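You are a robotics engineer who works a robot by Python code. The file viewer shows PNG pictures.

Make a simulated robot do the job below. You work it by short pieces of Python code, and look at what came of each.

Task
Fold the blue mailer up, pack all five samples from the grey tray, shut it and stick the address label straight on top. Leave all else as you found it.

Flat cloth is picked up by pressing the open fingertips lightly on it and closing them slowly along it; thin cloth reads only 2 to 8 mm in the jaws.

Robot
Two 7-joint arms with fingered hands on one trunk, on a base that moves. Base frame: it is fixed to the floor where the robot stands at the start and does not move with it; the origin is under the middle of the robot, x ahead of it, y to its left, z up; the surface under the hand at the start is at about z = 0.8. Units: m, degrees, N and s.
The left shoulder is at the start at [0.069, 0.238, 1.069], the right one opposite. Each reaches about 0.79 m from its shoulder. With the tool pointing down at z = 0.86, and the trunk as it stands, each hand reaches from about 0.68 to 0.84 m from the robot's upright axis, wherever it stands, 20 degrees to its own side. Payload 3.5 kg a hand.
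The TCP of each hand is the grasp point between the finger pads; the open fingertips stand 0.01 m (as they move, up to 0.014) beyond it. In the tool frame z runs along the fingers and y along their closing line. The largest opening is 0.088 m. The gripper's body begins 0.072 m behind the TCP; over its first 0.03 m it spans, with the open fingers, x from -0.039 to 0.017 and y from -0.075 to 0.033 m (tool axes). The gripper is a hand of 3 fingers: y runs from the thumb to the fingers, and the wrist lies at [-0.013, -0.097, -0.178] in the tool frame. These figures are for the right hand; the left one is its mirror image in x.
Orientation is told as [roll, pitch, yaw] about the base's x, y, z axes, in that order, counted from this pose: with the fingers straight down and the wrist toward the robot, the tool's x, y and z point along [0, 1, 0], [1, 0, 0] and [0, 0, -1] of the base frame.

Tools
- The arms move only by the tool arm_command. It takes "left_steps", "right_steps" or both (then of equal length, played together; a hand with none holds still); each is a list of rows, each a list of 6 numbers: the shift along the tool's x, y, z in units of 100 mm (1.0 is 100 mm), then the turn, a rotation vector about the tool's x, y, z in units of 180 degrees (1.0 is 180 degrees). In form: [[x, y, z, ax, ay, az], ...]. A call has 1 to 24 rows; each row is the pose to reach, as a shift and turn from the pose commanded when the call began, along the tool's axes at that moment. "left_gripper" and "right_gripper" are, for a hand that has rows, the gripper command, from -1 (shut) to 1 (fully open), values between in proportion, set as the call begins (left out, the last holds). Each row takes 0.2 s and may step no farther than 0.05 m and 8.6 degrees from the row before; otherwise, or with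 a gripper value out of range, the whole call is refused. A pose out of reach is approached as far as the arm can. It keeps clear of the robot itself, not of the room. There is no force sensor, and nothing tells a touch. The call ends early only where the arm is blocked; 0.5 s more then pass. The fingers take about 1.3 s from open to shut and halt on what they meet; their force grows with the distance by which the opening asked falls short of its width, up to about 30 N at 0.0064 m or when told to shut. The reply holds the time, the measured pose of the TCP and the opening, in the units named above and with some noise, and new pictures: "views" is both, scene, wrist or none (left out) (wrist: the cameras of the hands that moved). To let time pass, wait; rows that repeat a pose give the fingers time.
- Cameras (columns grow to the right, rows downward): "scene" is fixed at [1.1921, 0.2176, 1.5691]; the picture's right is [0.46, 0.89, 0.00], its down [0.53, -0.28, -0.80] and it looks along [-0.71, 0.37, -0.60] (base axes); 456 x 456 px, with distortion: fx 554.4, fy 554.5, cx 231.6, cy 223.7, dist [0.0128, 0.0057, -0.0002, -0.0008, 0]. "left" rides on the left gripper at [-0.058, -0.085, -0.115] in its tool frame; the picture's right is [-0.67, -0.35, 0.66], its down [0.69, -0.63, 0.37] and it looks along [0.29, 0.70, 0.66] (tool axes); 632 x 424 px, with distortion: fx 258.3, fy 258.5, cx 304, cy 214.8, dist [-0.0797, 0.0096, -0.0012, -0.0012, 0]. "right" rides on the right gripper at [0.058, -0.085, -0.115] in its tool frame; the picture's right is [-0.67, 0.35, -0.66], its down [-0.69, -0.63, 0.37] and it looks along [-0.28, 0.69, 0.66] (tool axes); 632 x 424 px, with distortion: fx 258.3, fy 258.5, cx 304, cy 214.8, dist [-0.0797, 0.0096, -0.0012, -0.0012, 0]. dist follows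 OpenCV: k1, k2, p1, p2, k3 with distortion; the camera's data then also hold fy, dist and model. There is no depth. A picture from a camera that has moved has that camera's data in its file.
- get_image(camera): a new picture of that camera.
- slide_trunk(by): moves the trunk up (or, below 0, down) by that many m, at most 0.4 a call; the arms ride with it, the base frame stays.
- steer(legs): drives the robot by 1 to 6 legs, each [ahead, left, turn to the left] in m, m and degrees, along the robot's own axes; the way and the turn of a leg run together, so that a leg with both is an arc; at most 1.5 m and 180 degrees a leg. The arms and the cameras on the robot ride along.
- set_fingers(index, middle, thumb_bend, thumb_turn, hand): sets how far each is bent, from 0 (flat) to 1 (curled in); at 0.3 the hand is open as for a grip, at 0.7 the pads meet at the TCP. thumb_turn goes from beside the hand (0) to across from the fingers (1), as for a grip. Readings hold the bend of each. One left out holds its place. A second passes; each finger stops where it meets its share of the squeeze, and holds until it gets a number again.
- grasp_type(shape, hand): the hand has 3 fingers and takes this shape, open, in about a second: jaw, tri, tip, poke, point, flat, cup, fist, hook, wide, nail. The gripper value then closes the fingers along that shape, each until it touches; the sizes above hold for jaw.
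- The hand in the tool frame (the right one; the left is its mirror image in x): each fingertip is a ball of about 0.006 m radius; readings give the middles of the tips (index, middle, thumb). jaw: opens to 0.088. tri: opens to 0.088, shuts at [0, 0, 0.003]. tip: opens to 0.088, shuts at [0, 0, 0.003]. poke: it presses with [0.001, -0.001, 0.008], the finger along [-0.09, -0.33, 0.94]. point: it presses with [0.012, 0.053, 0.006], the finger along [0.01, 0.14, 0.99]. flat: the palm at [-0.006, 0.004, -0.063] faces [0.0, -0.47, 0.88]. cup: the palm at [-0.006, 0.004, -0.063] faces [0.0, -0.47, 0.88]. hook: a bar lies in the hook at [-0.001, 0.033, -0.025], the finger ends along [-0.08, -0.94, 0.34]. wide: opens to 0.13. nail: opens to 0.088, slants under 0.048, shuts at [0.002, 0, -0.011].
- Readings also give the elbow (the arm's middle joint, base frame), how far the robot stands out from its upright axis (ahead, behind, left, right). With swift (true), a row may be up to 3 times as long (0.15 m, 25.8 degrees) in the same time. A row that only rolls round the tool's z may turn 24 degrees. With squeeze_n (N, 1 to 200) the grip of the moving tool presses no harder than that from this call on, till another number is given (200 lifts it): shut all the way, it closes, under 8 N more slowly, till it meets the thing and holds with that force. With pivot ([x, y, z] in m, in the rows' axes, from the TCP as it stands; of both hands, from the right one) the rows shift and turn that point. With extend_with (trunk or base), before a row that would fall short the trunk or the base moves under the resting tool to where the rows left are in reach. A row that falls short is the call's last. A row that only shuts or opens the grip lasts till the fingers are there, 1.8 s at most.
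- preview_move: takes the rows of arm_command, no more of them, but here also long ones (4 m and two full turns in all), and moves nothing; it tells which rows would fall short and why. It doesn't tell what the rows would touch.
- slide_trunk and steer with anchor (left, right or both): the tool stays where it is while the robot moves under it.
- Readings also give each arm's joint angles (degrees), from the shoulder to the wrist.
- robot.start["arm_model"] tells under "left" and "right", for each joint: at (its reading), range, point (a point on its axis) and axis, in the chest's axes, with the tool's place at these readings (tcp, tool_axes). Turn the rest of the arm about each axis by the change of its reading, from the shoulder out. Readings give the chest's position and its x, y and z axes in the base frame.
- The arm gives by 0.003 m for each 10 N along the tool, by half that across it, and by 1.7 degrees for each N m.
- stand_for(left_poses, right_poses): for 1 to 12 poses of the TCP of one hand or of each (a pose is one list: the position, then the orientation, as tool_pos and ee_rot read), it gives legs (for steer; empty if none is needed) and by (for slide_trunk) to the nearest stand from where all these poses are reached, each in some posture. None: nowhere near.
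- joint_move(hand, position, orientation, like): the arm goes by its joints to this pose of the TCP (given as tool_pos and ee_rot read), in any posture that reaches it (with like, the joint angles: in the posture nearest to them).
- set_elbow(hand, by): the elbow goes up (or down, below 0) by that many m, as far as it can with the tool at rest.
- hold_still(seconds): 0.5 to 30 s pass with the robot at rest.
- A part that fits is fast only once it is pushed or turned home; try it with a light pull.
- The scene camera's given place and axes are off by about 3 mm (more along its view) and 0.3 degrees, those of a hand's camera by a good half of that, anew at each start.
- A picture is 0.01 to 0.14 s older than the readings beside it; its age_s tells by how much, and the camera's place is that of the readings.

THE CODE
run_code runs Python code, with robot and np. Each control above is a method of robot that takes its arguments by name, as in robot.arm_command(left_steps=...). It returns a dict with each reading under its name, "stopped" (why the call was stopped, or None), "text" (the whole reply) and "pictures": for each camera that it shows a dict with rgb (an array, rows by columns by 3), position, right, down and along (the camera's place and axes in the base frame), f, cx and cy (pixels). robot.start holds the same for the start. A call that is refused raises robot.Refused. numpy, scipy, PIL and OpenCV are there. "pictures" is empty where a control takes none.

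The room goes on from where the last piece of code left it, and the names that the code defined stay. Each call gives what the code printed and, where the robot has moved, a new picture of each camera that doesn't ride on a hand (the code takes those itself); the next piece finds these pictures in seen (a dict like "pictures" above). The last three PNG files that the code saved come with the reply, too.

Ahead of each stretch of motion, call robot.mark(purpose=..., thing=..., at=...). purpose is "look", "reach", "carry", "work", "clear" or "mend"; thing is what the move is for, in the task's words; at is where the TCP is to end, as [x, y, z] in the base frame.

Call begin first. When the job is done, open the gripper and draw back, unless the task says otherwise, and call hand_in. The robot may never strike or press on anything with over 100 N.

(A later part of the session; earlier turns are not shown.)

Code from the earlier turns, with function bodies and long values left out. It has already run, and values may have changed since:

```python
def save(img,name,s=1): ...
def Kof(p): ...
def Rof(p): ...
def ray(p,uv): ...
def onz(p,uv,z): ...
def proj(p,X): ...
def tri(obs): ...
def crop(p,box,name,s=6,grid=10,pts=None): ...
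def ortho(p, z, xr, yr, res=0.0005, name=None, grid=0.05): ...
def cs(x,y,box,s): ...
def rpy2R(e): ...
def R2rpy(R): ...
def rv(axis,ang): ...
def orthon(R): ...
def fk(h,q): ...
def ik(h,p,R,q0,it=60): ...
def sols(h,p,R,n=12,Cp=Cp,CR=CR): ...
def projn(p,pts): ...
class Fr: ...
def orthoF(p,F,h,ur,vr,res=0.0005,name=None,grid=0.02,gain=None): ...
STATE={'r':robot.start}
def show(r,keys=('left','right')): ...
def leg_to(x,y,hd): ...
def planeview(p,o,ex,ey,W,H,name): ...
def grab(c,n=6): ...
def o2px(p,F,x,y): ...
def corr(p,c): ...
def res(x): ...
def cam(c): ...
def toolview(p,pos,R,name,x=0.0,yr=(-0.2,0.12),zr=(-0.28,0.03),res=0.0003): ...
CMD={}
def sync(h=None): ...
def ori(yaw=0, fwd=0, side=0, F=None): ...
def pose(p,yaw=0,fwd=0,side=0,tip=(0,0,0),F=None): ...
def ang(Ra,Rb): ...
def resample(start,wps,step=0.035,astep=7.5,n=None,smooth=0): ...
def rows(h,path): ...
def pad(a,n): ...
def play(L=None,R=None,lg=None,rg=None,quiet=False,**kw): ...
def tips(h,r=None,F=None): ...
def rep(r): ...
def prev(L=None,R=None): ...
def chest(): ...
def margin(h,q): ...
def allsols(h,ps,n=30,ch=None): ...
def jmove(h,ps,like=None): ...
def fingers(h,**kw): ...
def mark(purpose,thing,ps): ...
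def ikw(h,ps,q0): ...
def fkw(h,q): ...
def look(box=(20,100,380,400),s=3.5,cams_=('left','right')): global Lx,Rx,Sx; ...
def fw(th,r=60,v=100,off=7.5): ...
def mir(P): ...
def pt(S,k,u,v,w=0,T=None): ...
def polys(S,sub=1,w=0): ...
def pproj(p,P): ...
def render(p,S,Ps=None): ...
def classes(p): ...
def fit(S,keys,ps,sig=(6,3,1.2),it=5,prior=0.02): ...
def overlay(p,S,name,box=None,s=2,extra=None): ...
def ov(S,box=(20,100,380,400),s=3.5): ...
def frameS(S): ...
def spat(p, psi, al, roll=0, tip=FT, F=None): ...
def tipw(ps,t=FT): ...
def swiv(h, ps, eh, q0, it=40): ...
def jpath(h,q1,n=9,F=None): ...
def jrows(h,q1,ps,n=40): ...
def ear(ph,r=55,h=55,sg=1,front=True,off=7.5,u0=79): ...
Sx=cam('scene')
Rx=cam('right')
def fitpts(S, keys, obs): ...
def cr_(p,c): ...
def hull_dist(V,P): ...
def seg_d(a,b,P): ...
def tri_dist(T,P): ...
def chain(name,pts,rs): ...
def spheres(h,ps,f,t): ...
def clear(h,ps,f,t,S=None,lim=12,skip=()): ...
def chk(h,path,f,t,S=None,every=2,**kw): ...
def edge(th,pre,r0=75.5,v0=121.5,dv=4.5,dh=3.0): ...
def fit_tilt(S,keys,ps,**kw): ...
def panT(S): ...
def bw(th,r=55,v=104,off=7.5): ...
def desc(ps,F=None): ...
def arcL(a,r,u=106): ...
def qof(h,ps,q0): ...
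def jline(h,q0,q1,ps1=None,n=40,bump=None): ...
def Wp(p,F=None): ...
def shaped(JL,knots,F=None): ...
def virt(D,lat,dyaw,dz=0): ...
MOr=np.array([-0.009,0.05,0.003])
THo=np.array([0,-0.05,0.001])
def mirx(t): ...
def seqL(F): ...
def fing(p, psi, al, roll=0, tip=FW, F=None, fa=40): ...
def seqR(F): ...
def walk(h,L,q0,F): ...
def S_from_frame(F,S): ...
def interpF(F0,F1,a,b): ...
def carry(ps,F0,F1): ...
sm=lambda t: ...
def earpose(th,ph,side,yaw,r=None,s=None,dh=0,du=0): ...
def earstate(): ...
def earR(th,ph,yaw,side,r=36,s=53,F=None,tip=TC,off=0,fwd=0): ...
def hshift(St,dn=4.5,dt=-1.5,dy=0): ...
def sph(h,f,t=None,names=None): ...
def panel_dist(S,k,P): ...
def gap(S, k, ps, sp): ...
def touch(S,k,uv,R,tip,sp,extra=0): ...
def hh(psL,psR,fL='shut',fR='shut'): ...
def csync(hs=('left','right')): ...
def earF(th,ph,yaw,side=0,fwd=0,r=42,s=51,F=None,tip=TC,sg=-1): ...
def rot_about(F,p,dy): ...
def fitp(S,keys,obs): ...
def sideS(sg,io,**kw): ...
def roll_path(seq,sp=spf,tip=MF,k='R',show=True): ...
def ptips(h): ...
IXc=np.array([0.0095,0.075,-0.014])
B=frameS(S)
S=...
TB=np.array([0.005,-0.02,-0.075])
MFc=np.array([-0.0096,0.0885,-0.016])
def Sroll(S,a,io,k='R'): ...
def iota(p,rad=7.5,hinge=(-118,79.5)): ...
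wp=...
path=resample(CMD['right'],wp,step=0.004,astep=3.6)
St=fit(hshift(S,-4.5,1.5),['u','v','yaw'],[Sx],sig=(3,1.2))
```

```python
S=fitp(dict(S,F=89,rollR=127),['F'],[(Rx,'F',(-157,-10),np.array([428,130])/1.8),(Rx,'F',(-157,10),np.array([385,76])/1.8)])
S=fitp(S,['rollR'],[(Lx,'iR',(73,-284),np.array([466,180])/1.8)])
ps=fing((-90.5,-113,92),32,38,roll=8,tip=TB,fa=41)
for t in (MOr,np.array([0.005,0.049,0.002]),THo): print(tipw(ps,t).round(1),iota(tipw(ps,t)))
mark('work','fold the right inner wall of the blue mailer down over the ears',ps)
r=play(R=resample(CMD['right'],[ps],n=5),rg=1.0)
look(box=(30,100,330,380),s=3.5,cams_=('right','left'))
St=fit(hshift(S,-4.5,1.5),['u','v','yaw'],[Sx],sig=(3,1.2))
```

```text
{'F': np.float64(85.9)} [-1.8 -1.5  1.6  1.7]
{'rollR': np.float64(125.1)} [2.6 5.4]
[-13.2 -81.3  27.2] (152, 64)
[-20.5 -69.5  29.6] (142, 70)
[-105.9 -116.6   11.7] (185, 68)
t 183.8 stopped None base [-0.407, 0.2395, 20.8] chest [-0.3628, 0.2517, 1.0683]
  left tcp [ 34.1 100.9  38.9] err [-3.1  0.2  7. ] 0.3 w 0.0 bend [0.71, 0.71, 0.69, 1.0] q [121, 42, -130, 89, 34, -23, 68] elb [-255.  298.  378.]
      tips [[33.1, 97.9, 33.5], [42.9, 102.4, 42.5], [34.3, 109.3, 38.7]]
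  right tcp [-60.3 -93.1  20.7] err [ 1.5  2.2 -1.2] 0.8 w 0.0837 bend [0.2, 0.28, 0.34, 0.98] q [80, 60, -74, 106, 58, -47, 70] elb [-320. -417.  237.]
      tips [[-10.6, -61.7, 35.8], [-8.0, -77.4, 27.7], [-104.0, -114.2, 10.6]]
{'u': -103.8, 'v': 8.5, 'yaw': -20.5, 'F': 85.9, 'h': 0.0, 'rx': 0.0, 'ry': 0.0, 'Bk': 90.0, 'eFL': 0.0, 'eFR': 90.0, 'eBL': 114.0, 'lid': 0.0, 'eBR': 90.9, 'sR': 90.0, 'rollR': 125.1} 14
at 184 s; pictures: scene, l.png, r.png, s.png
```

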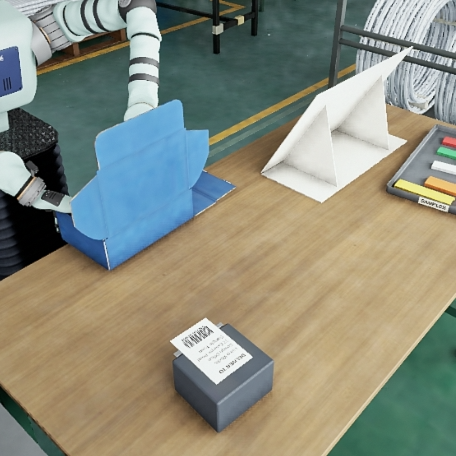

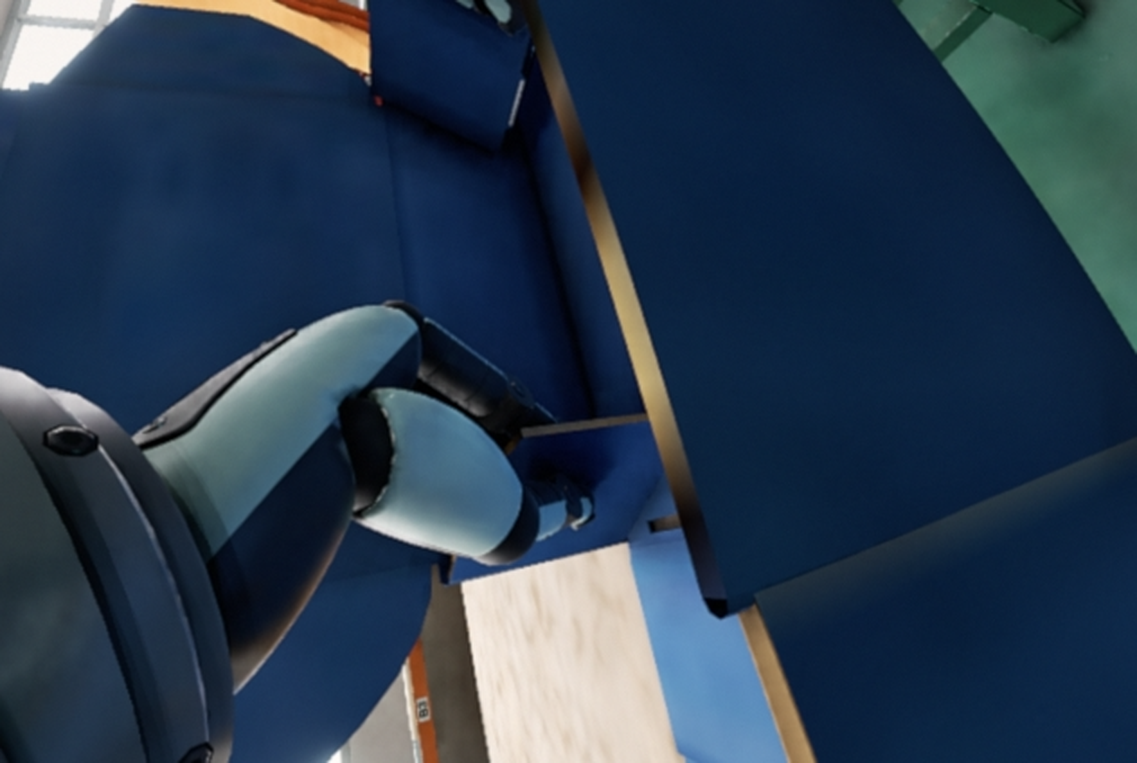

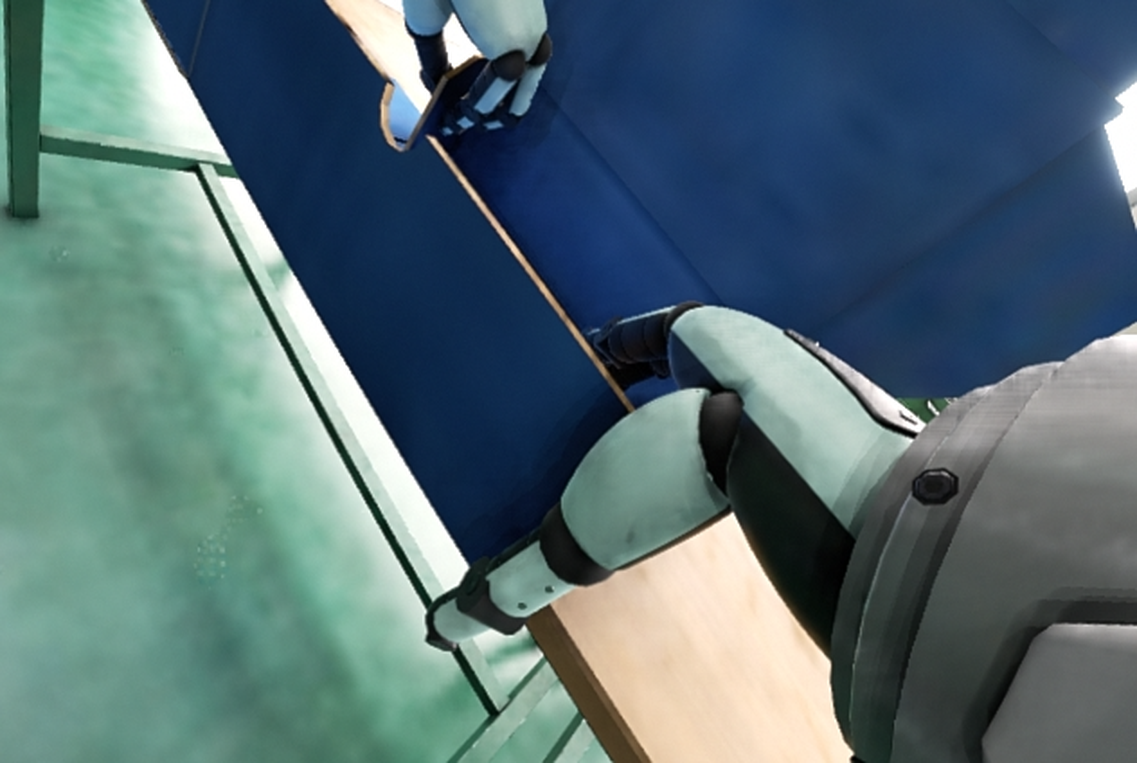

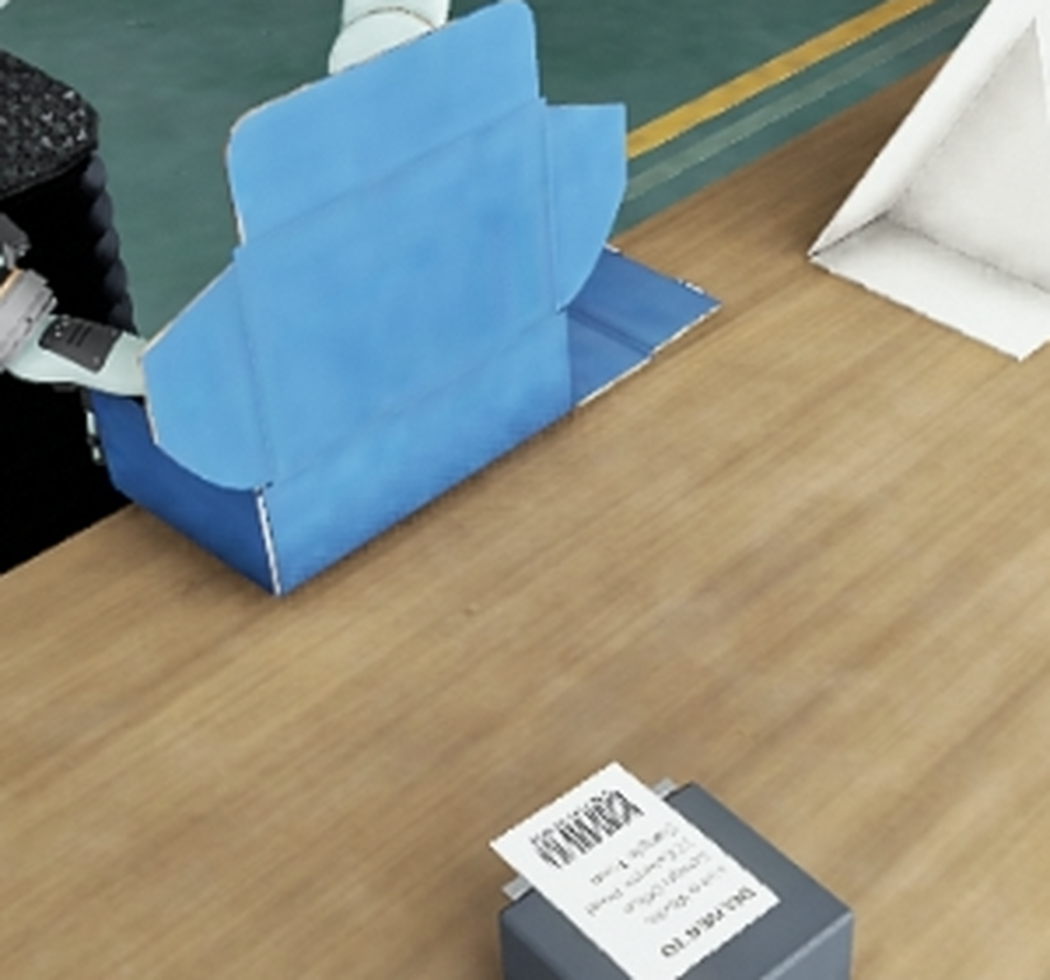

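```python
print((B.l(ptips('right'))*1000).round(1))
S=fitp(dict(S,F=88,rollR=146),['F'],[(Rx,'F',(-157,-10),np.array([431,137])/1.8),(Rx,'F',(-157,10),np.array([388,82])/1.8)])
S=fitp(S,['rollR'],[(Lx,'iR',(73,-284),np.array([499,150])/1.8)])
print(tipw(CMD['right'],MOr))
seq=[(-13.2,-81.3,27.2,32,38,8),(-15,-90,28,32,41,7),(-20,-91,29,40,44,6),(-26,-91,29,50,46,4),(-30,-91,29,62,48,2),(-31,-91,29,75,50,0),(-31,-91,29,88,50,0)]
wp=[]
q=np.array(STATE['r']['right_joint angles'])
for a in seq:
    ps=fing(a[:3],a[3],a[4],roll=a[5],tip=MOr,fa=41); wp.append(ps); io=iota(tipw(ps,MOr))[0]
    q,ok=ikw('right',ps,q)
    print(a,'io',io,'TB',tipw(ps,TB).round(),'idx',tipw(ps,np.array([0.005,0.049,0.002])).round(),clear('right',ps,'open','open',Sroll(dict(S,F=88),io/2,io),lim=6),q.round(),ok)
```

```text
[[ -11.8  -62.8   37. ]
 [  -9.8  -78.8   29. ]
 [-105.9 -114.8   11. ]]
{'F': np.float64(86.7)} [-1.5 -2.5  1.8  1. ]
{'rollR': np.float64(153.2)} [5.5 2.9]
[-13.16255245 -81.29397837  27.24162294]
(-13.2, -81.3, 27.2, 32, 38, 8) io 152 TB [ -91. -113.   92.] idx [-21. -70.  30.] F:th -5 | eFR:palm 6,th -2 | sR:palm 5,th 1 | rR:palm 1,th 1 | iR:palm 1,mid 5,midtip 0,th 1 [ 80.  59. -74. 106.  59. -47.  70.] True
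(-15, -90, 28, 32, 41, 7) io 159 TB [ -90. -120.   97.] idx [-22. -78.  30.] F:th -3 | eFR:th -3 | sR:palm 6,th -1 | rR:palm 4,mid 2,th 1 | iR:palm 4,mid 2,midtip 0,th 1 [ 83.  61. -76. 105.  65. -48.  66.] True
(-20, -91, 29, 40, 44, 6) io 159 TB [ -87. -129.  102.] idx [-29. -80.  31.] F:th 0 | eFR:th 0 | sR:th 0 | rR:mid 3,th 3 | iR:mid 3,midtip 0,th 6 [ 87.  62. -80. 102.  79. -43.  46.] True
(-26, -91, 29, 50, 46, 4) io 159 TB [ -84. -138.  104.] idx [-37. -82.  31.] sR:th 6 | rR:mid 4 | iR:mid 4,midtip 0 [ 90.  62. -83.  97.  98. -41.  19.] True
(-30, -91, 29, 62, 48, 2) io 159 TB [ -76. -147.  106.] idx [-43. -85.  30.] rR:mid 5 | iR:mid 5,midtip 0,idxtip 6 [ 89.  61. -80.  90. 117. -48.  -8.] True
(-31, -91, 29, 75, 50, 0) io 159 TB [ -62. -154.  108.] idx [-45. -88.  30.] iR:midtip 0,idxtip 2 [ 88.  56. -76.  80. 131. -61. -28.] True
(-31, -91, 29, 88, 50, 0) io 159 TB [ -47. -159.  108.] idx [-45. -91.  30.] rR:idx 6 | iR:midtip 0,idx 6,idxtip 0 [ 88.  51. -72.  68. 141. -75. -42.] True
at 184 s; pictures: scene
```

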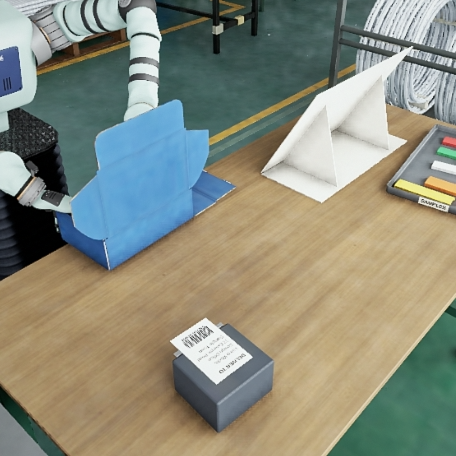

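```python
path=resample(CMD['right'],wp[1:],step=0.006,astep=5.5)
print(len(path))
mark('work','straddle the right side wall of the blue mailer',path[-1])
r=play(R=path,rg=1.0)
look(box=(30,100,330,380),s=3.5,cams_=('right','left'))
St=fit(hshift(S,-4.5,1.5),['u','v','yaw'],[Sx],sig=(3,1.2))
```

```text
14
t 187.1 stopped None base [-0.407, 0.2395, 20.8] chest [-0.3636, 0.2528, 1.0688]
  left tcp [ 34.1 100.9  38.9] err [-3.1  0.2  7. ] 0.3 w 0.0 bend [0.71, 0.71, 0.69, 1.0] q [121, 42, -130, 89, 34, -23, 68] elb [-255.  298.  378.]
      tips [[33.1, 97.9, 33.5], [42.9, 102.4, 42.5], [34.3, 109.3, 38.7]]
  right tcp [ -40.4 -139.3   31.8] err [ 1.3  1.3 -1.1] 1.2 w 0.0882 bend [0.2, 0.2, 0.21, 0.95] q [85, 50, -68, 68, 139, -77, -41] elb [-288. -372.  237.]
      tips [[-44.7, -78.8, 34.1], [-30.0, -75.8, 31.3], [-45.4, -193.5, 31.9]]
{'u': -103.2, 'v': 8.3, 'yaw': -20.3, 'F': 86.7, 'h': 0.0, 'rx': 0.0, 'ry': 0.0, 'Bk': 90.0, 'eFL': 0.0, 'eFR': 90.0, 'eBL': 114.0, 'lid': 0.0, 'eBR': 90.9, 'sR': 90.0, 'rollR': 153.2} 14
at 187 s; pictures: scene, l.png, r.png, s.png
```

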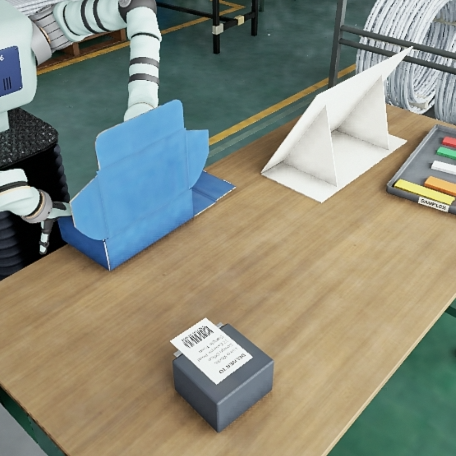

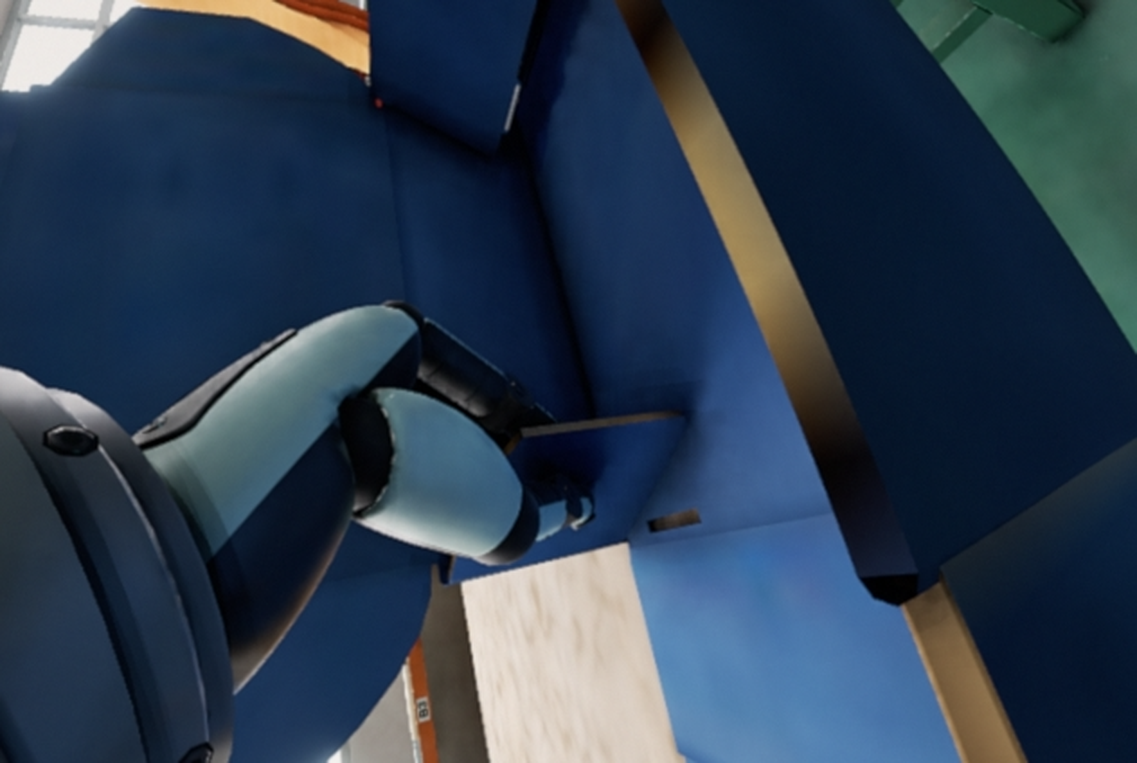

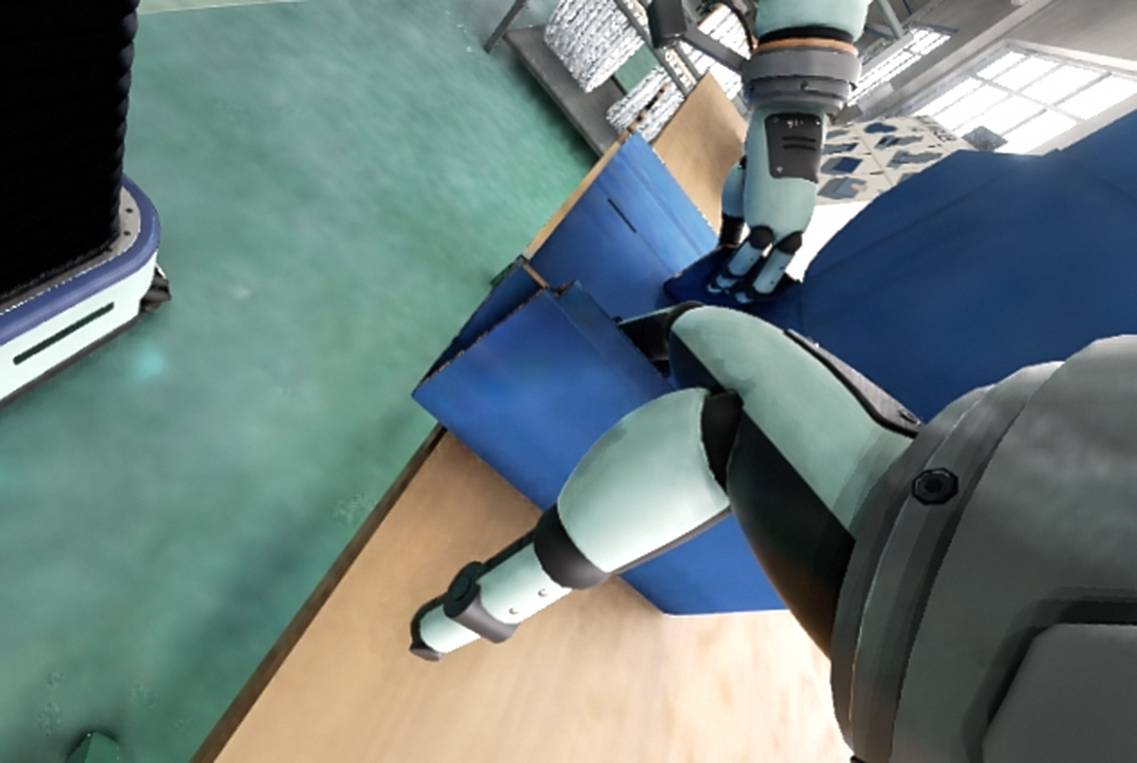

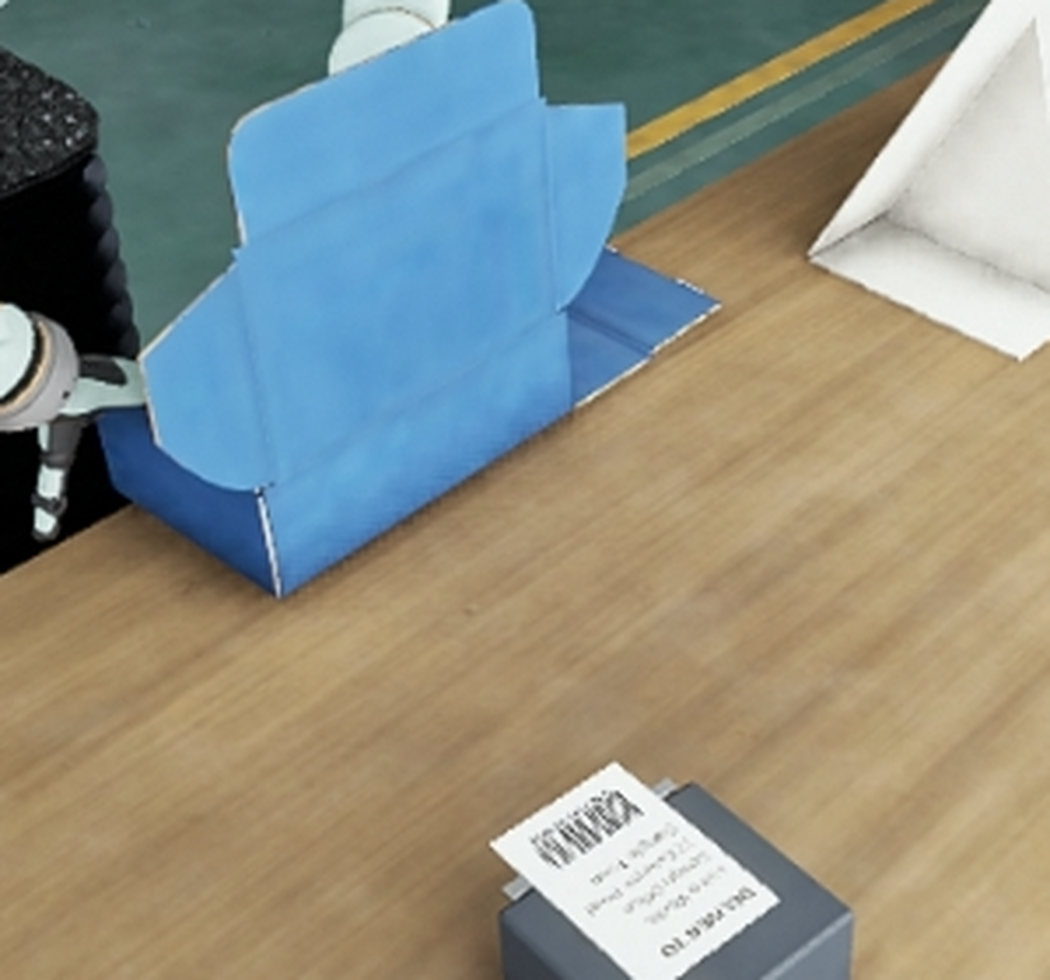

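```python
S=dict(hshift(St),F=81,rollR=148); B=frameS(S)
S=fitp(S,['F'],[(Rx,'F',(-157,-121.5),np.array([523,259])/1.8)])
overlay(Rx,S,'r.png',box=(210,100,400,260),s=6); overlay(Lx,S,'l.png',s=1.8)
save(Rx['rgb'][120:240,220:360],'s.png',8)
print(tips('right').round(1),STATE['r']['right_fingertips'])
```

```text
{'F': np.float64(79.8)} [-0.2  0.3]
[[ -45.6  -78.3   34.1]
 [ -30.9  -75.5   31.3]
 [ -46.7 -193.1   31.9]] [[0.0063, 0.0604, -0.0021], [-0.0083, 0.0638, 0.0007], [0.0032, -0.0543, -0.0003]]
at 187 s; pictures: r.png, l.png, s.png
```

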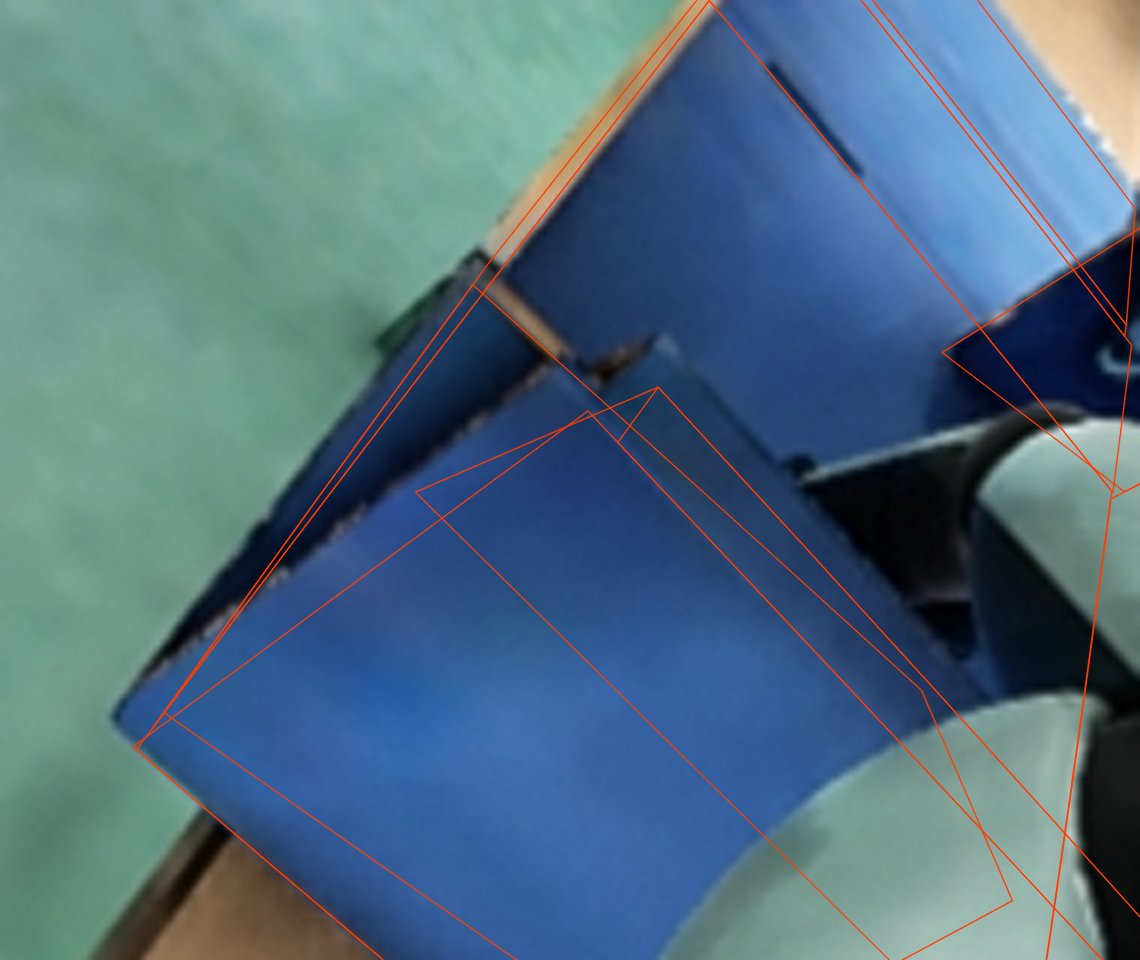

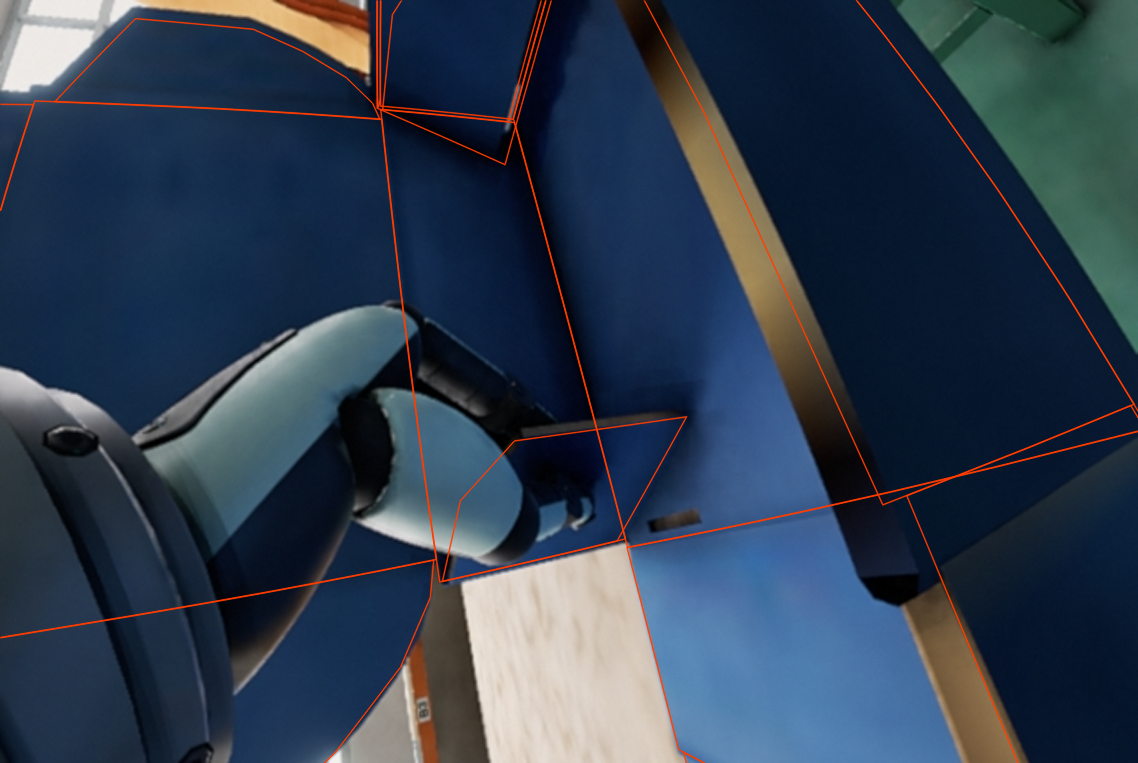

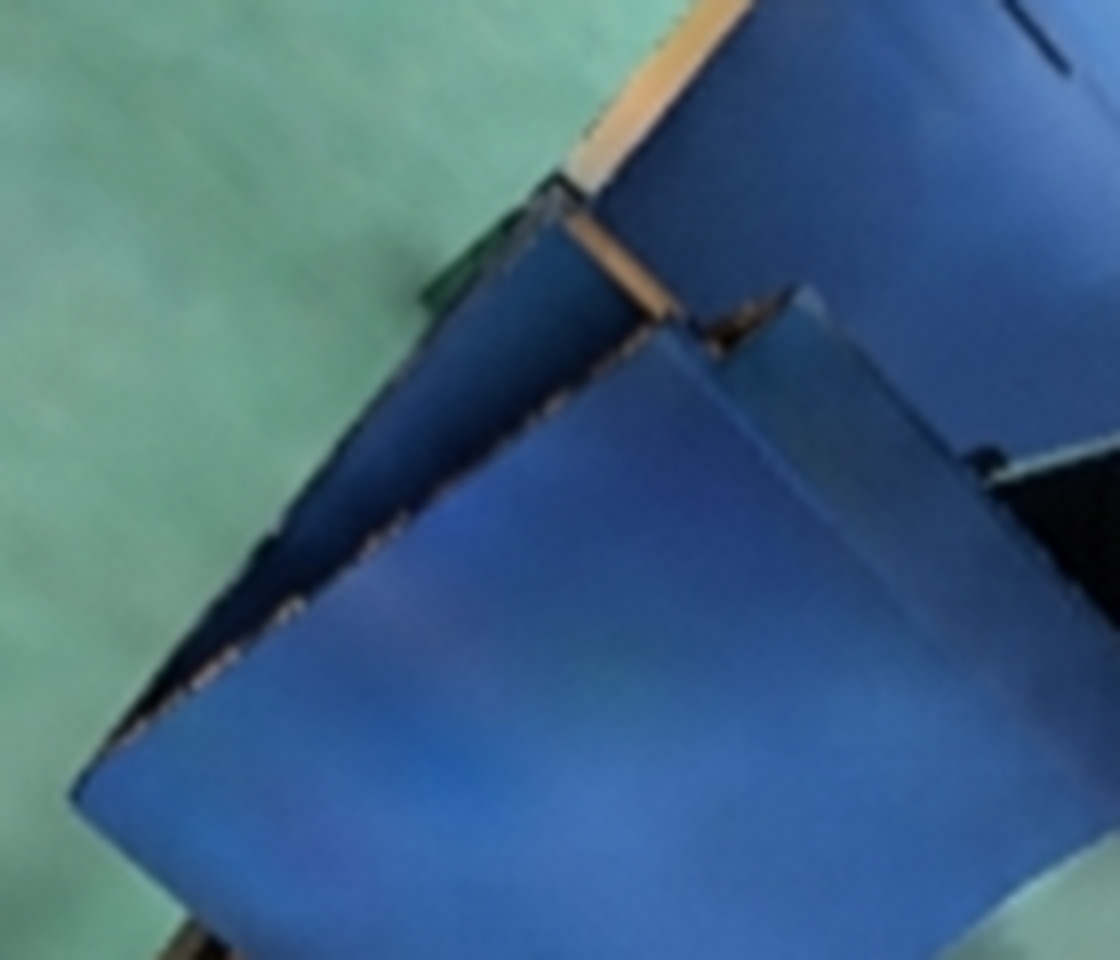

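```python
pe=pose((-41,-120,32),90,0,0)
print(desc(CMD['right']),desc(pe))
path=[CMD['right']]+resample(CMD['right'],[pe],n=6)+[pe]*3
mark('work','press the right inner wall of the blue mailer out against the ears',pe)
r=play(R=path,rg=-1.0)
look(box=(30,100,330,380),s=3.5,cams_=('right','left'))
St=fit(hshift(S,-4.5,1.5),['u','v','yaw'],[Sx],sig=(3,1.2))
print(r['text'][:1500])
```

```text
([-43.0, -140.0, 33.0], [[-1.0, 0.04, -0.0], [0.04, 1.0, -0.02], [-0.0, -0.02, -1.0]]) ([-41.0, -120.0, 32.0], [[-1.0, 0.0, 0.0], [0.0, 1.0, 0.0], [0.0, 0.0, -1.0]])
t 193.2 stopped None base [-0.407, 0.2395, 20.8] chest [-0.363, 0.2512, 1.0693]
  left tcp [ 36.7 103.3  38. ] err [-0.4  2.4  6.1] 0.4 w 0.0 bend [0.71, 0.72, 0.69, 1.0] q [121, 42, -130, 88, 34, -23, 68] elb [-255.  300.  377.]
      tips [[36.8, 99.5, 32.7], [45.2, 105.8, 41.7], [36.3, 111.6, 37.7]]
  right tcp [ -40.5 -123.7   29.5] err [ 0.5 -3.7 -2.5] 0.6 w 0.0293 bend [0.45, 0.45, 0.77, 1.0] q [85, 47, -67, 66, 140, -79, -42] elb [-282. -357.  237.]
      tips [[-45.3, -91.3, 25.0], [-31.5, -89.3, 26.6], [-43.4, -117.7, 30.5]]
{'u': -100.5, 'v': 18.7, 'yaw': -19.8, 'F': 79.8, 'h': 0.0, 'rx': 0.0, 'ry': 0.0, 'Bk': 90.0, 'eFL': 0.0, 'eFR': 90.0, 'eBL': 114.0, 'lid': 0.0, 'eBR': 90.9, 'sR': 90.0, 'rollR': 148.0} 22
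time: 193.2
left_tool_pos: [0.1925, 0.581, 0.838]
left_ee_rot: [36.1, -1.0, -39.2]
left_grip_width: 0.0
left_shape: jaw
left_bend: [0.71, 0.72, 0.69, 1.0]
left_fingertips: [[-0.0045, 0.0033, 0.0033], [0.0092, 0.0019, 0.0022], [0.0028, -0.0075, 0.0023]]
left_joint angles: [121.0, 42.0, -130.0, 88.3, 34.1, -22.9, 67.6]
left_elbow: [-0.1522, 0.6496, 1.1765]
right_tool_pos: [0.209, 0.3418, 0.8295]
right_ee_rot: [0.1, -0.5, 113.1]
right_grip_width: 0.0293
right_shape: jaw
right_bend: [0.45, 0.45, 0.77, 1.0]
right_fingertips: [[0.0046, 0.0324, 0.0048], [-0.0092, 0.0344, 0.0032], [0.0029, 0.0061, -0.0009]]
right_joint angles: [85.2, 47.4, -67.2, 65.6, 139.7, -78.9, -42.4]
right_elbow: [0.076, 0.0332, 1.0373]
right joints allow a turn about the tool's z of: [190.0, -40.0]
trunk travel left (down, up): [-0.152, 0.302]
robot x, y, heading: [-0.407, 0.2395, 20.8]
stands out: [0.704, 0.265, 0.365, 0.429]
chest position: [-0.363, 0.2512, 1.0693]
chest axes: [[0.9055, 0.3493, -0.2409], [-0.3596, 0.9331, 0.0015], [0.2253, 0.0852, 0.9705]]
at 193 s; pictures: scene, l.png, r.png, s.png
```

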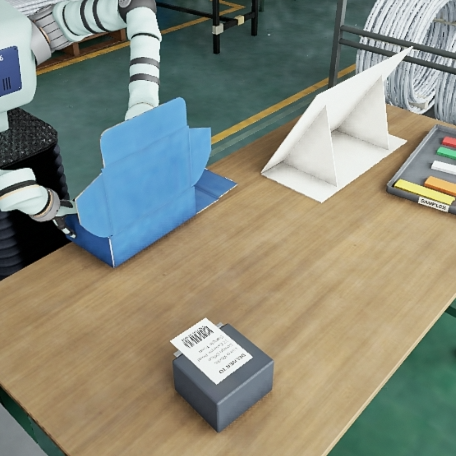

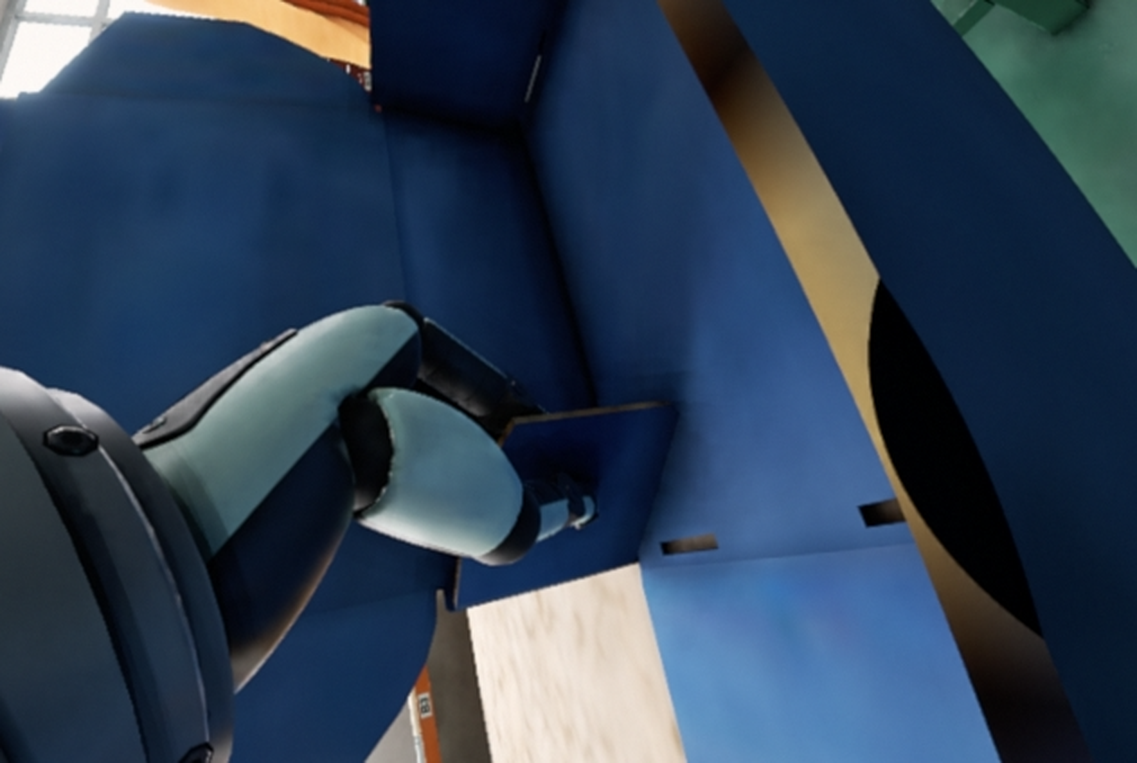

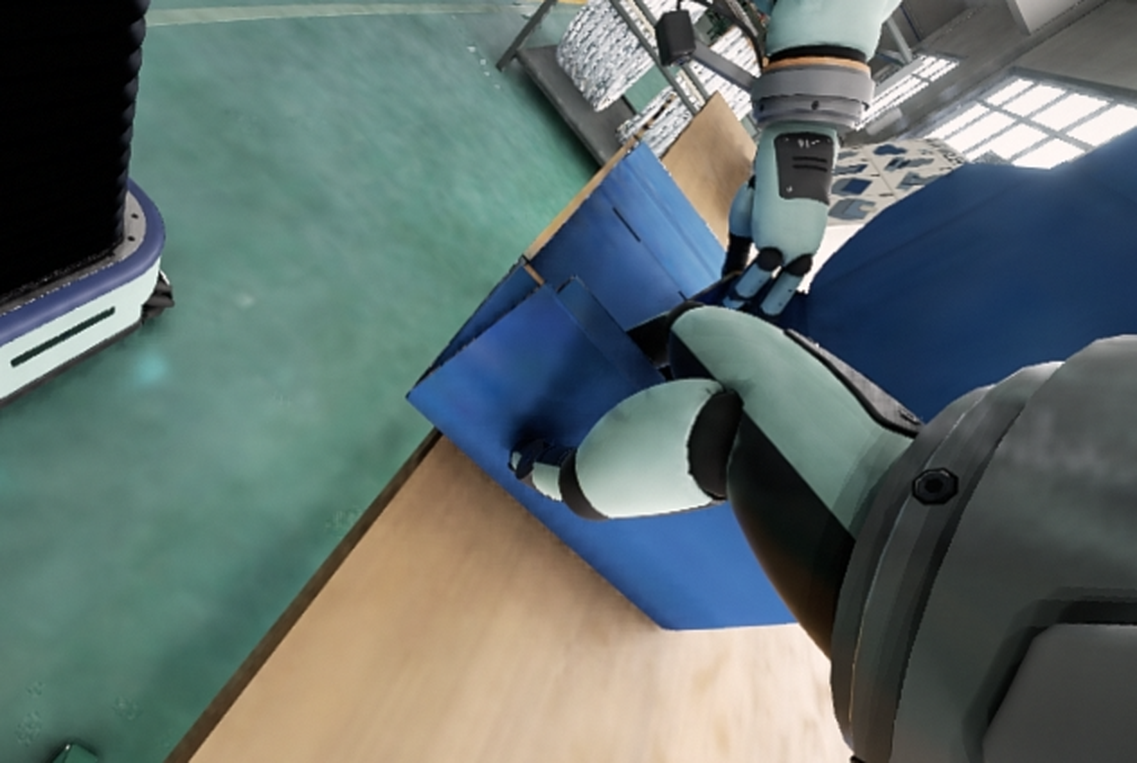

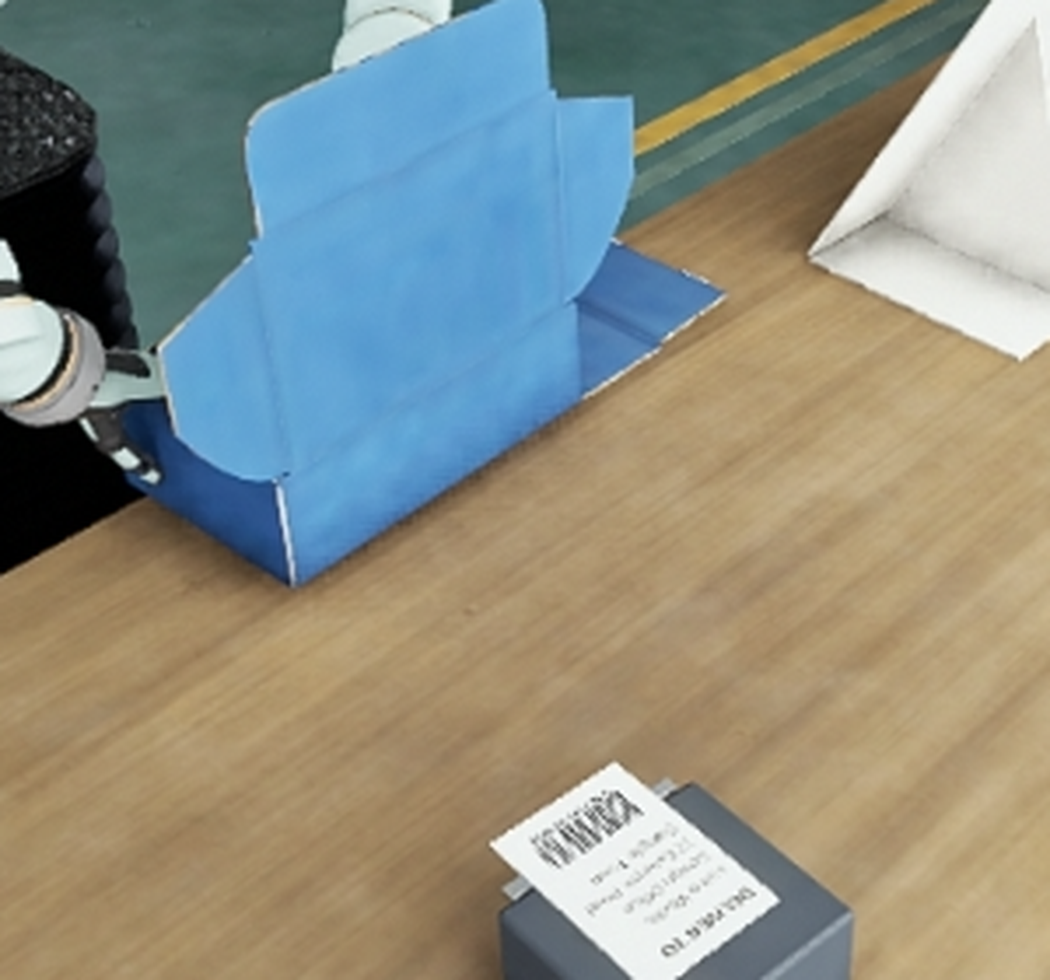

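```python
St=fit(dict(St,F=82,rollR=174),['u','v','yaw','rx','ry','h','Bk'],[Sx],sig=(3,1.2))
S1=hshift(St); S1.update({k:St[k] for k in ('rx','ry','h')})
im=Lx['rgb'][0:110,190:350].astype(float); im=(255*(im/255)**0.5).astype(np.uint8); save(im,'l.png',7)
overlay(Sx,St,'s.png',box=(50,90,260,290),s=5)
overlay(Rx,S1,'r.png',box=(210,60,450,360),s=3.5)
B1=frameS(S1); print(tips('right',F=B1).round(1),tips('left',F=B1).round(1))
```

```text
{'u': -100.9, 'v': 21.4, 'yaw': -20.1, 'F': 82.0, 'h': -4.7, 'rx': 0.4, 'ry': -2.9, 'Bk': 86.9, 'eFL': 0.0, 'eFR': 90.0, 'eBL': 114.0, 'lid': 0.0, 'eBR': 90.9, 'sR': 90.0, 'rollR': 174.0} 16
[[ -43.3 -104.2   25. ]
 [ -29.5 -102.2   26.6]
 [ -41.6 -130.6   30.5]] [[39.5 86.3 32.7]
 [48.  92.5 41.7]
 [39.1 98.4 37.7]]
at 193 s; pictures: l.png, s.png, r.png
```

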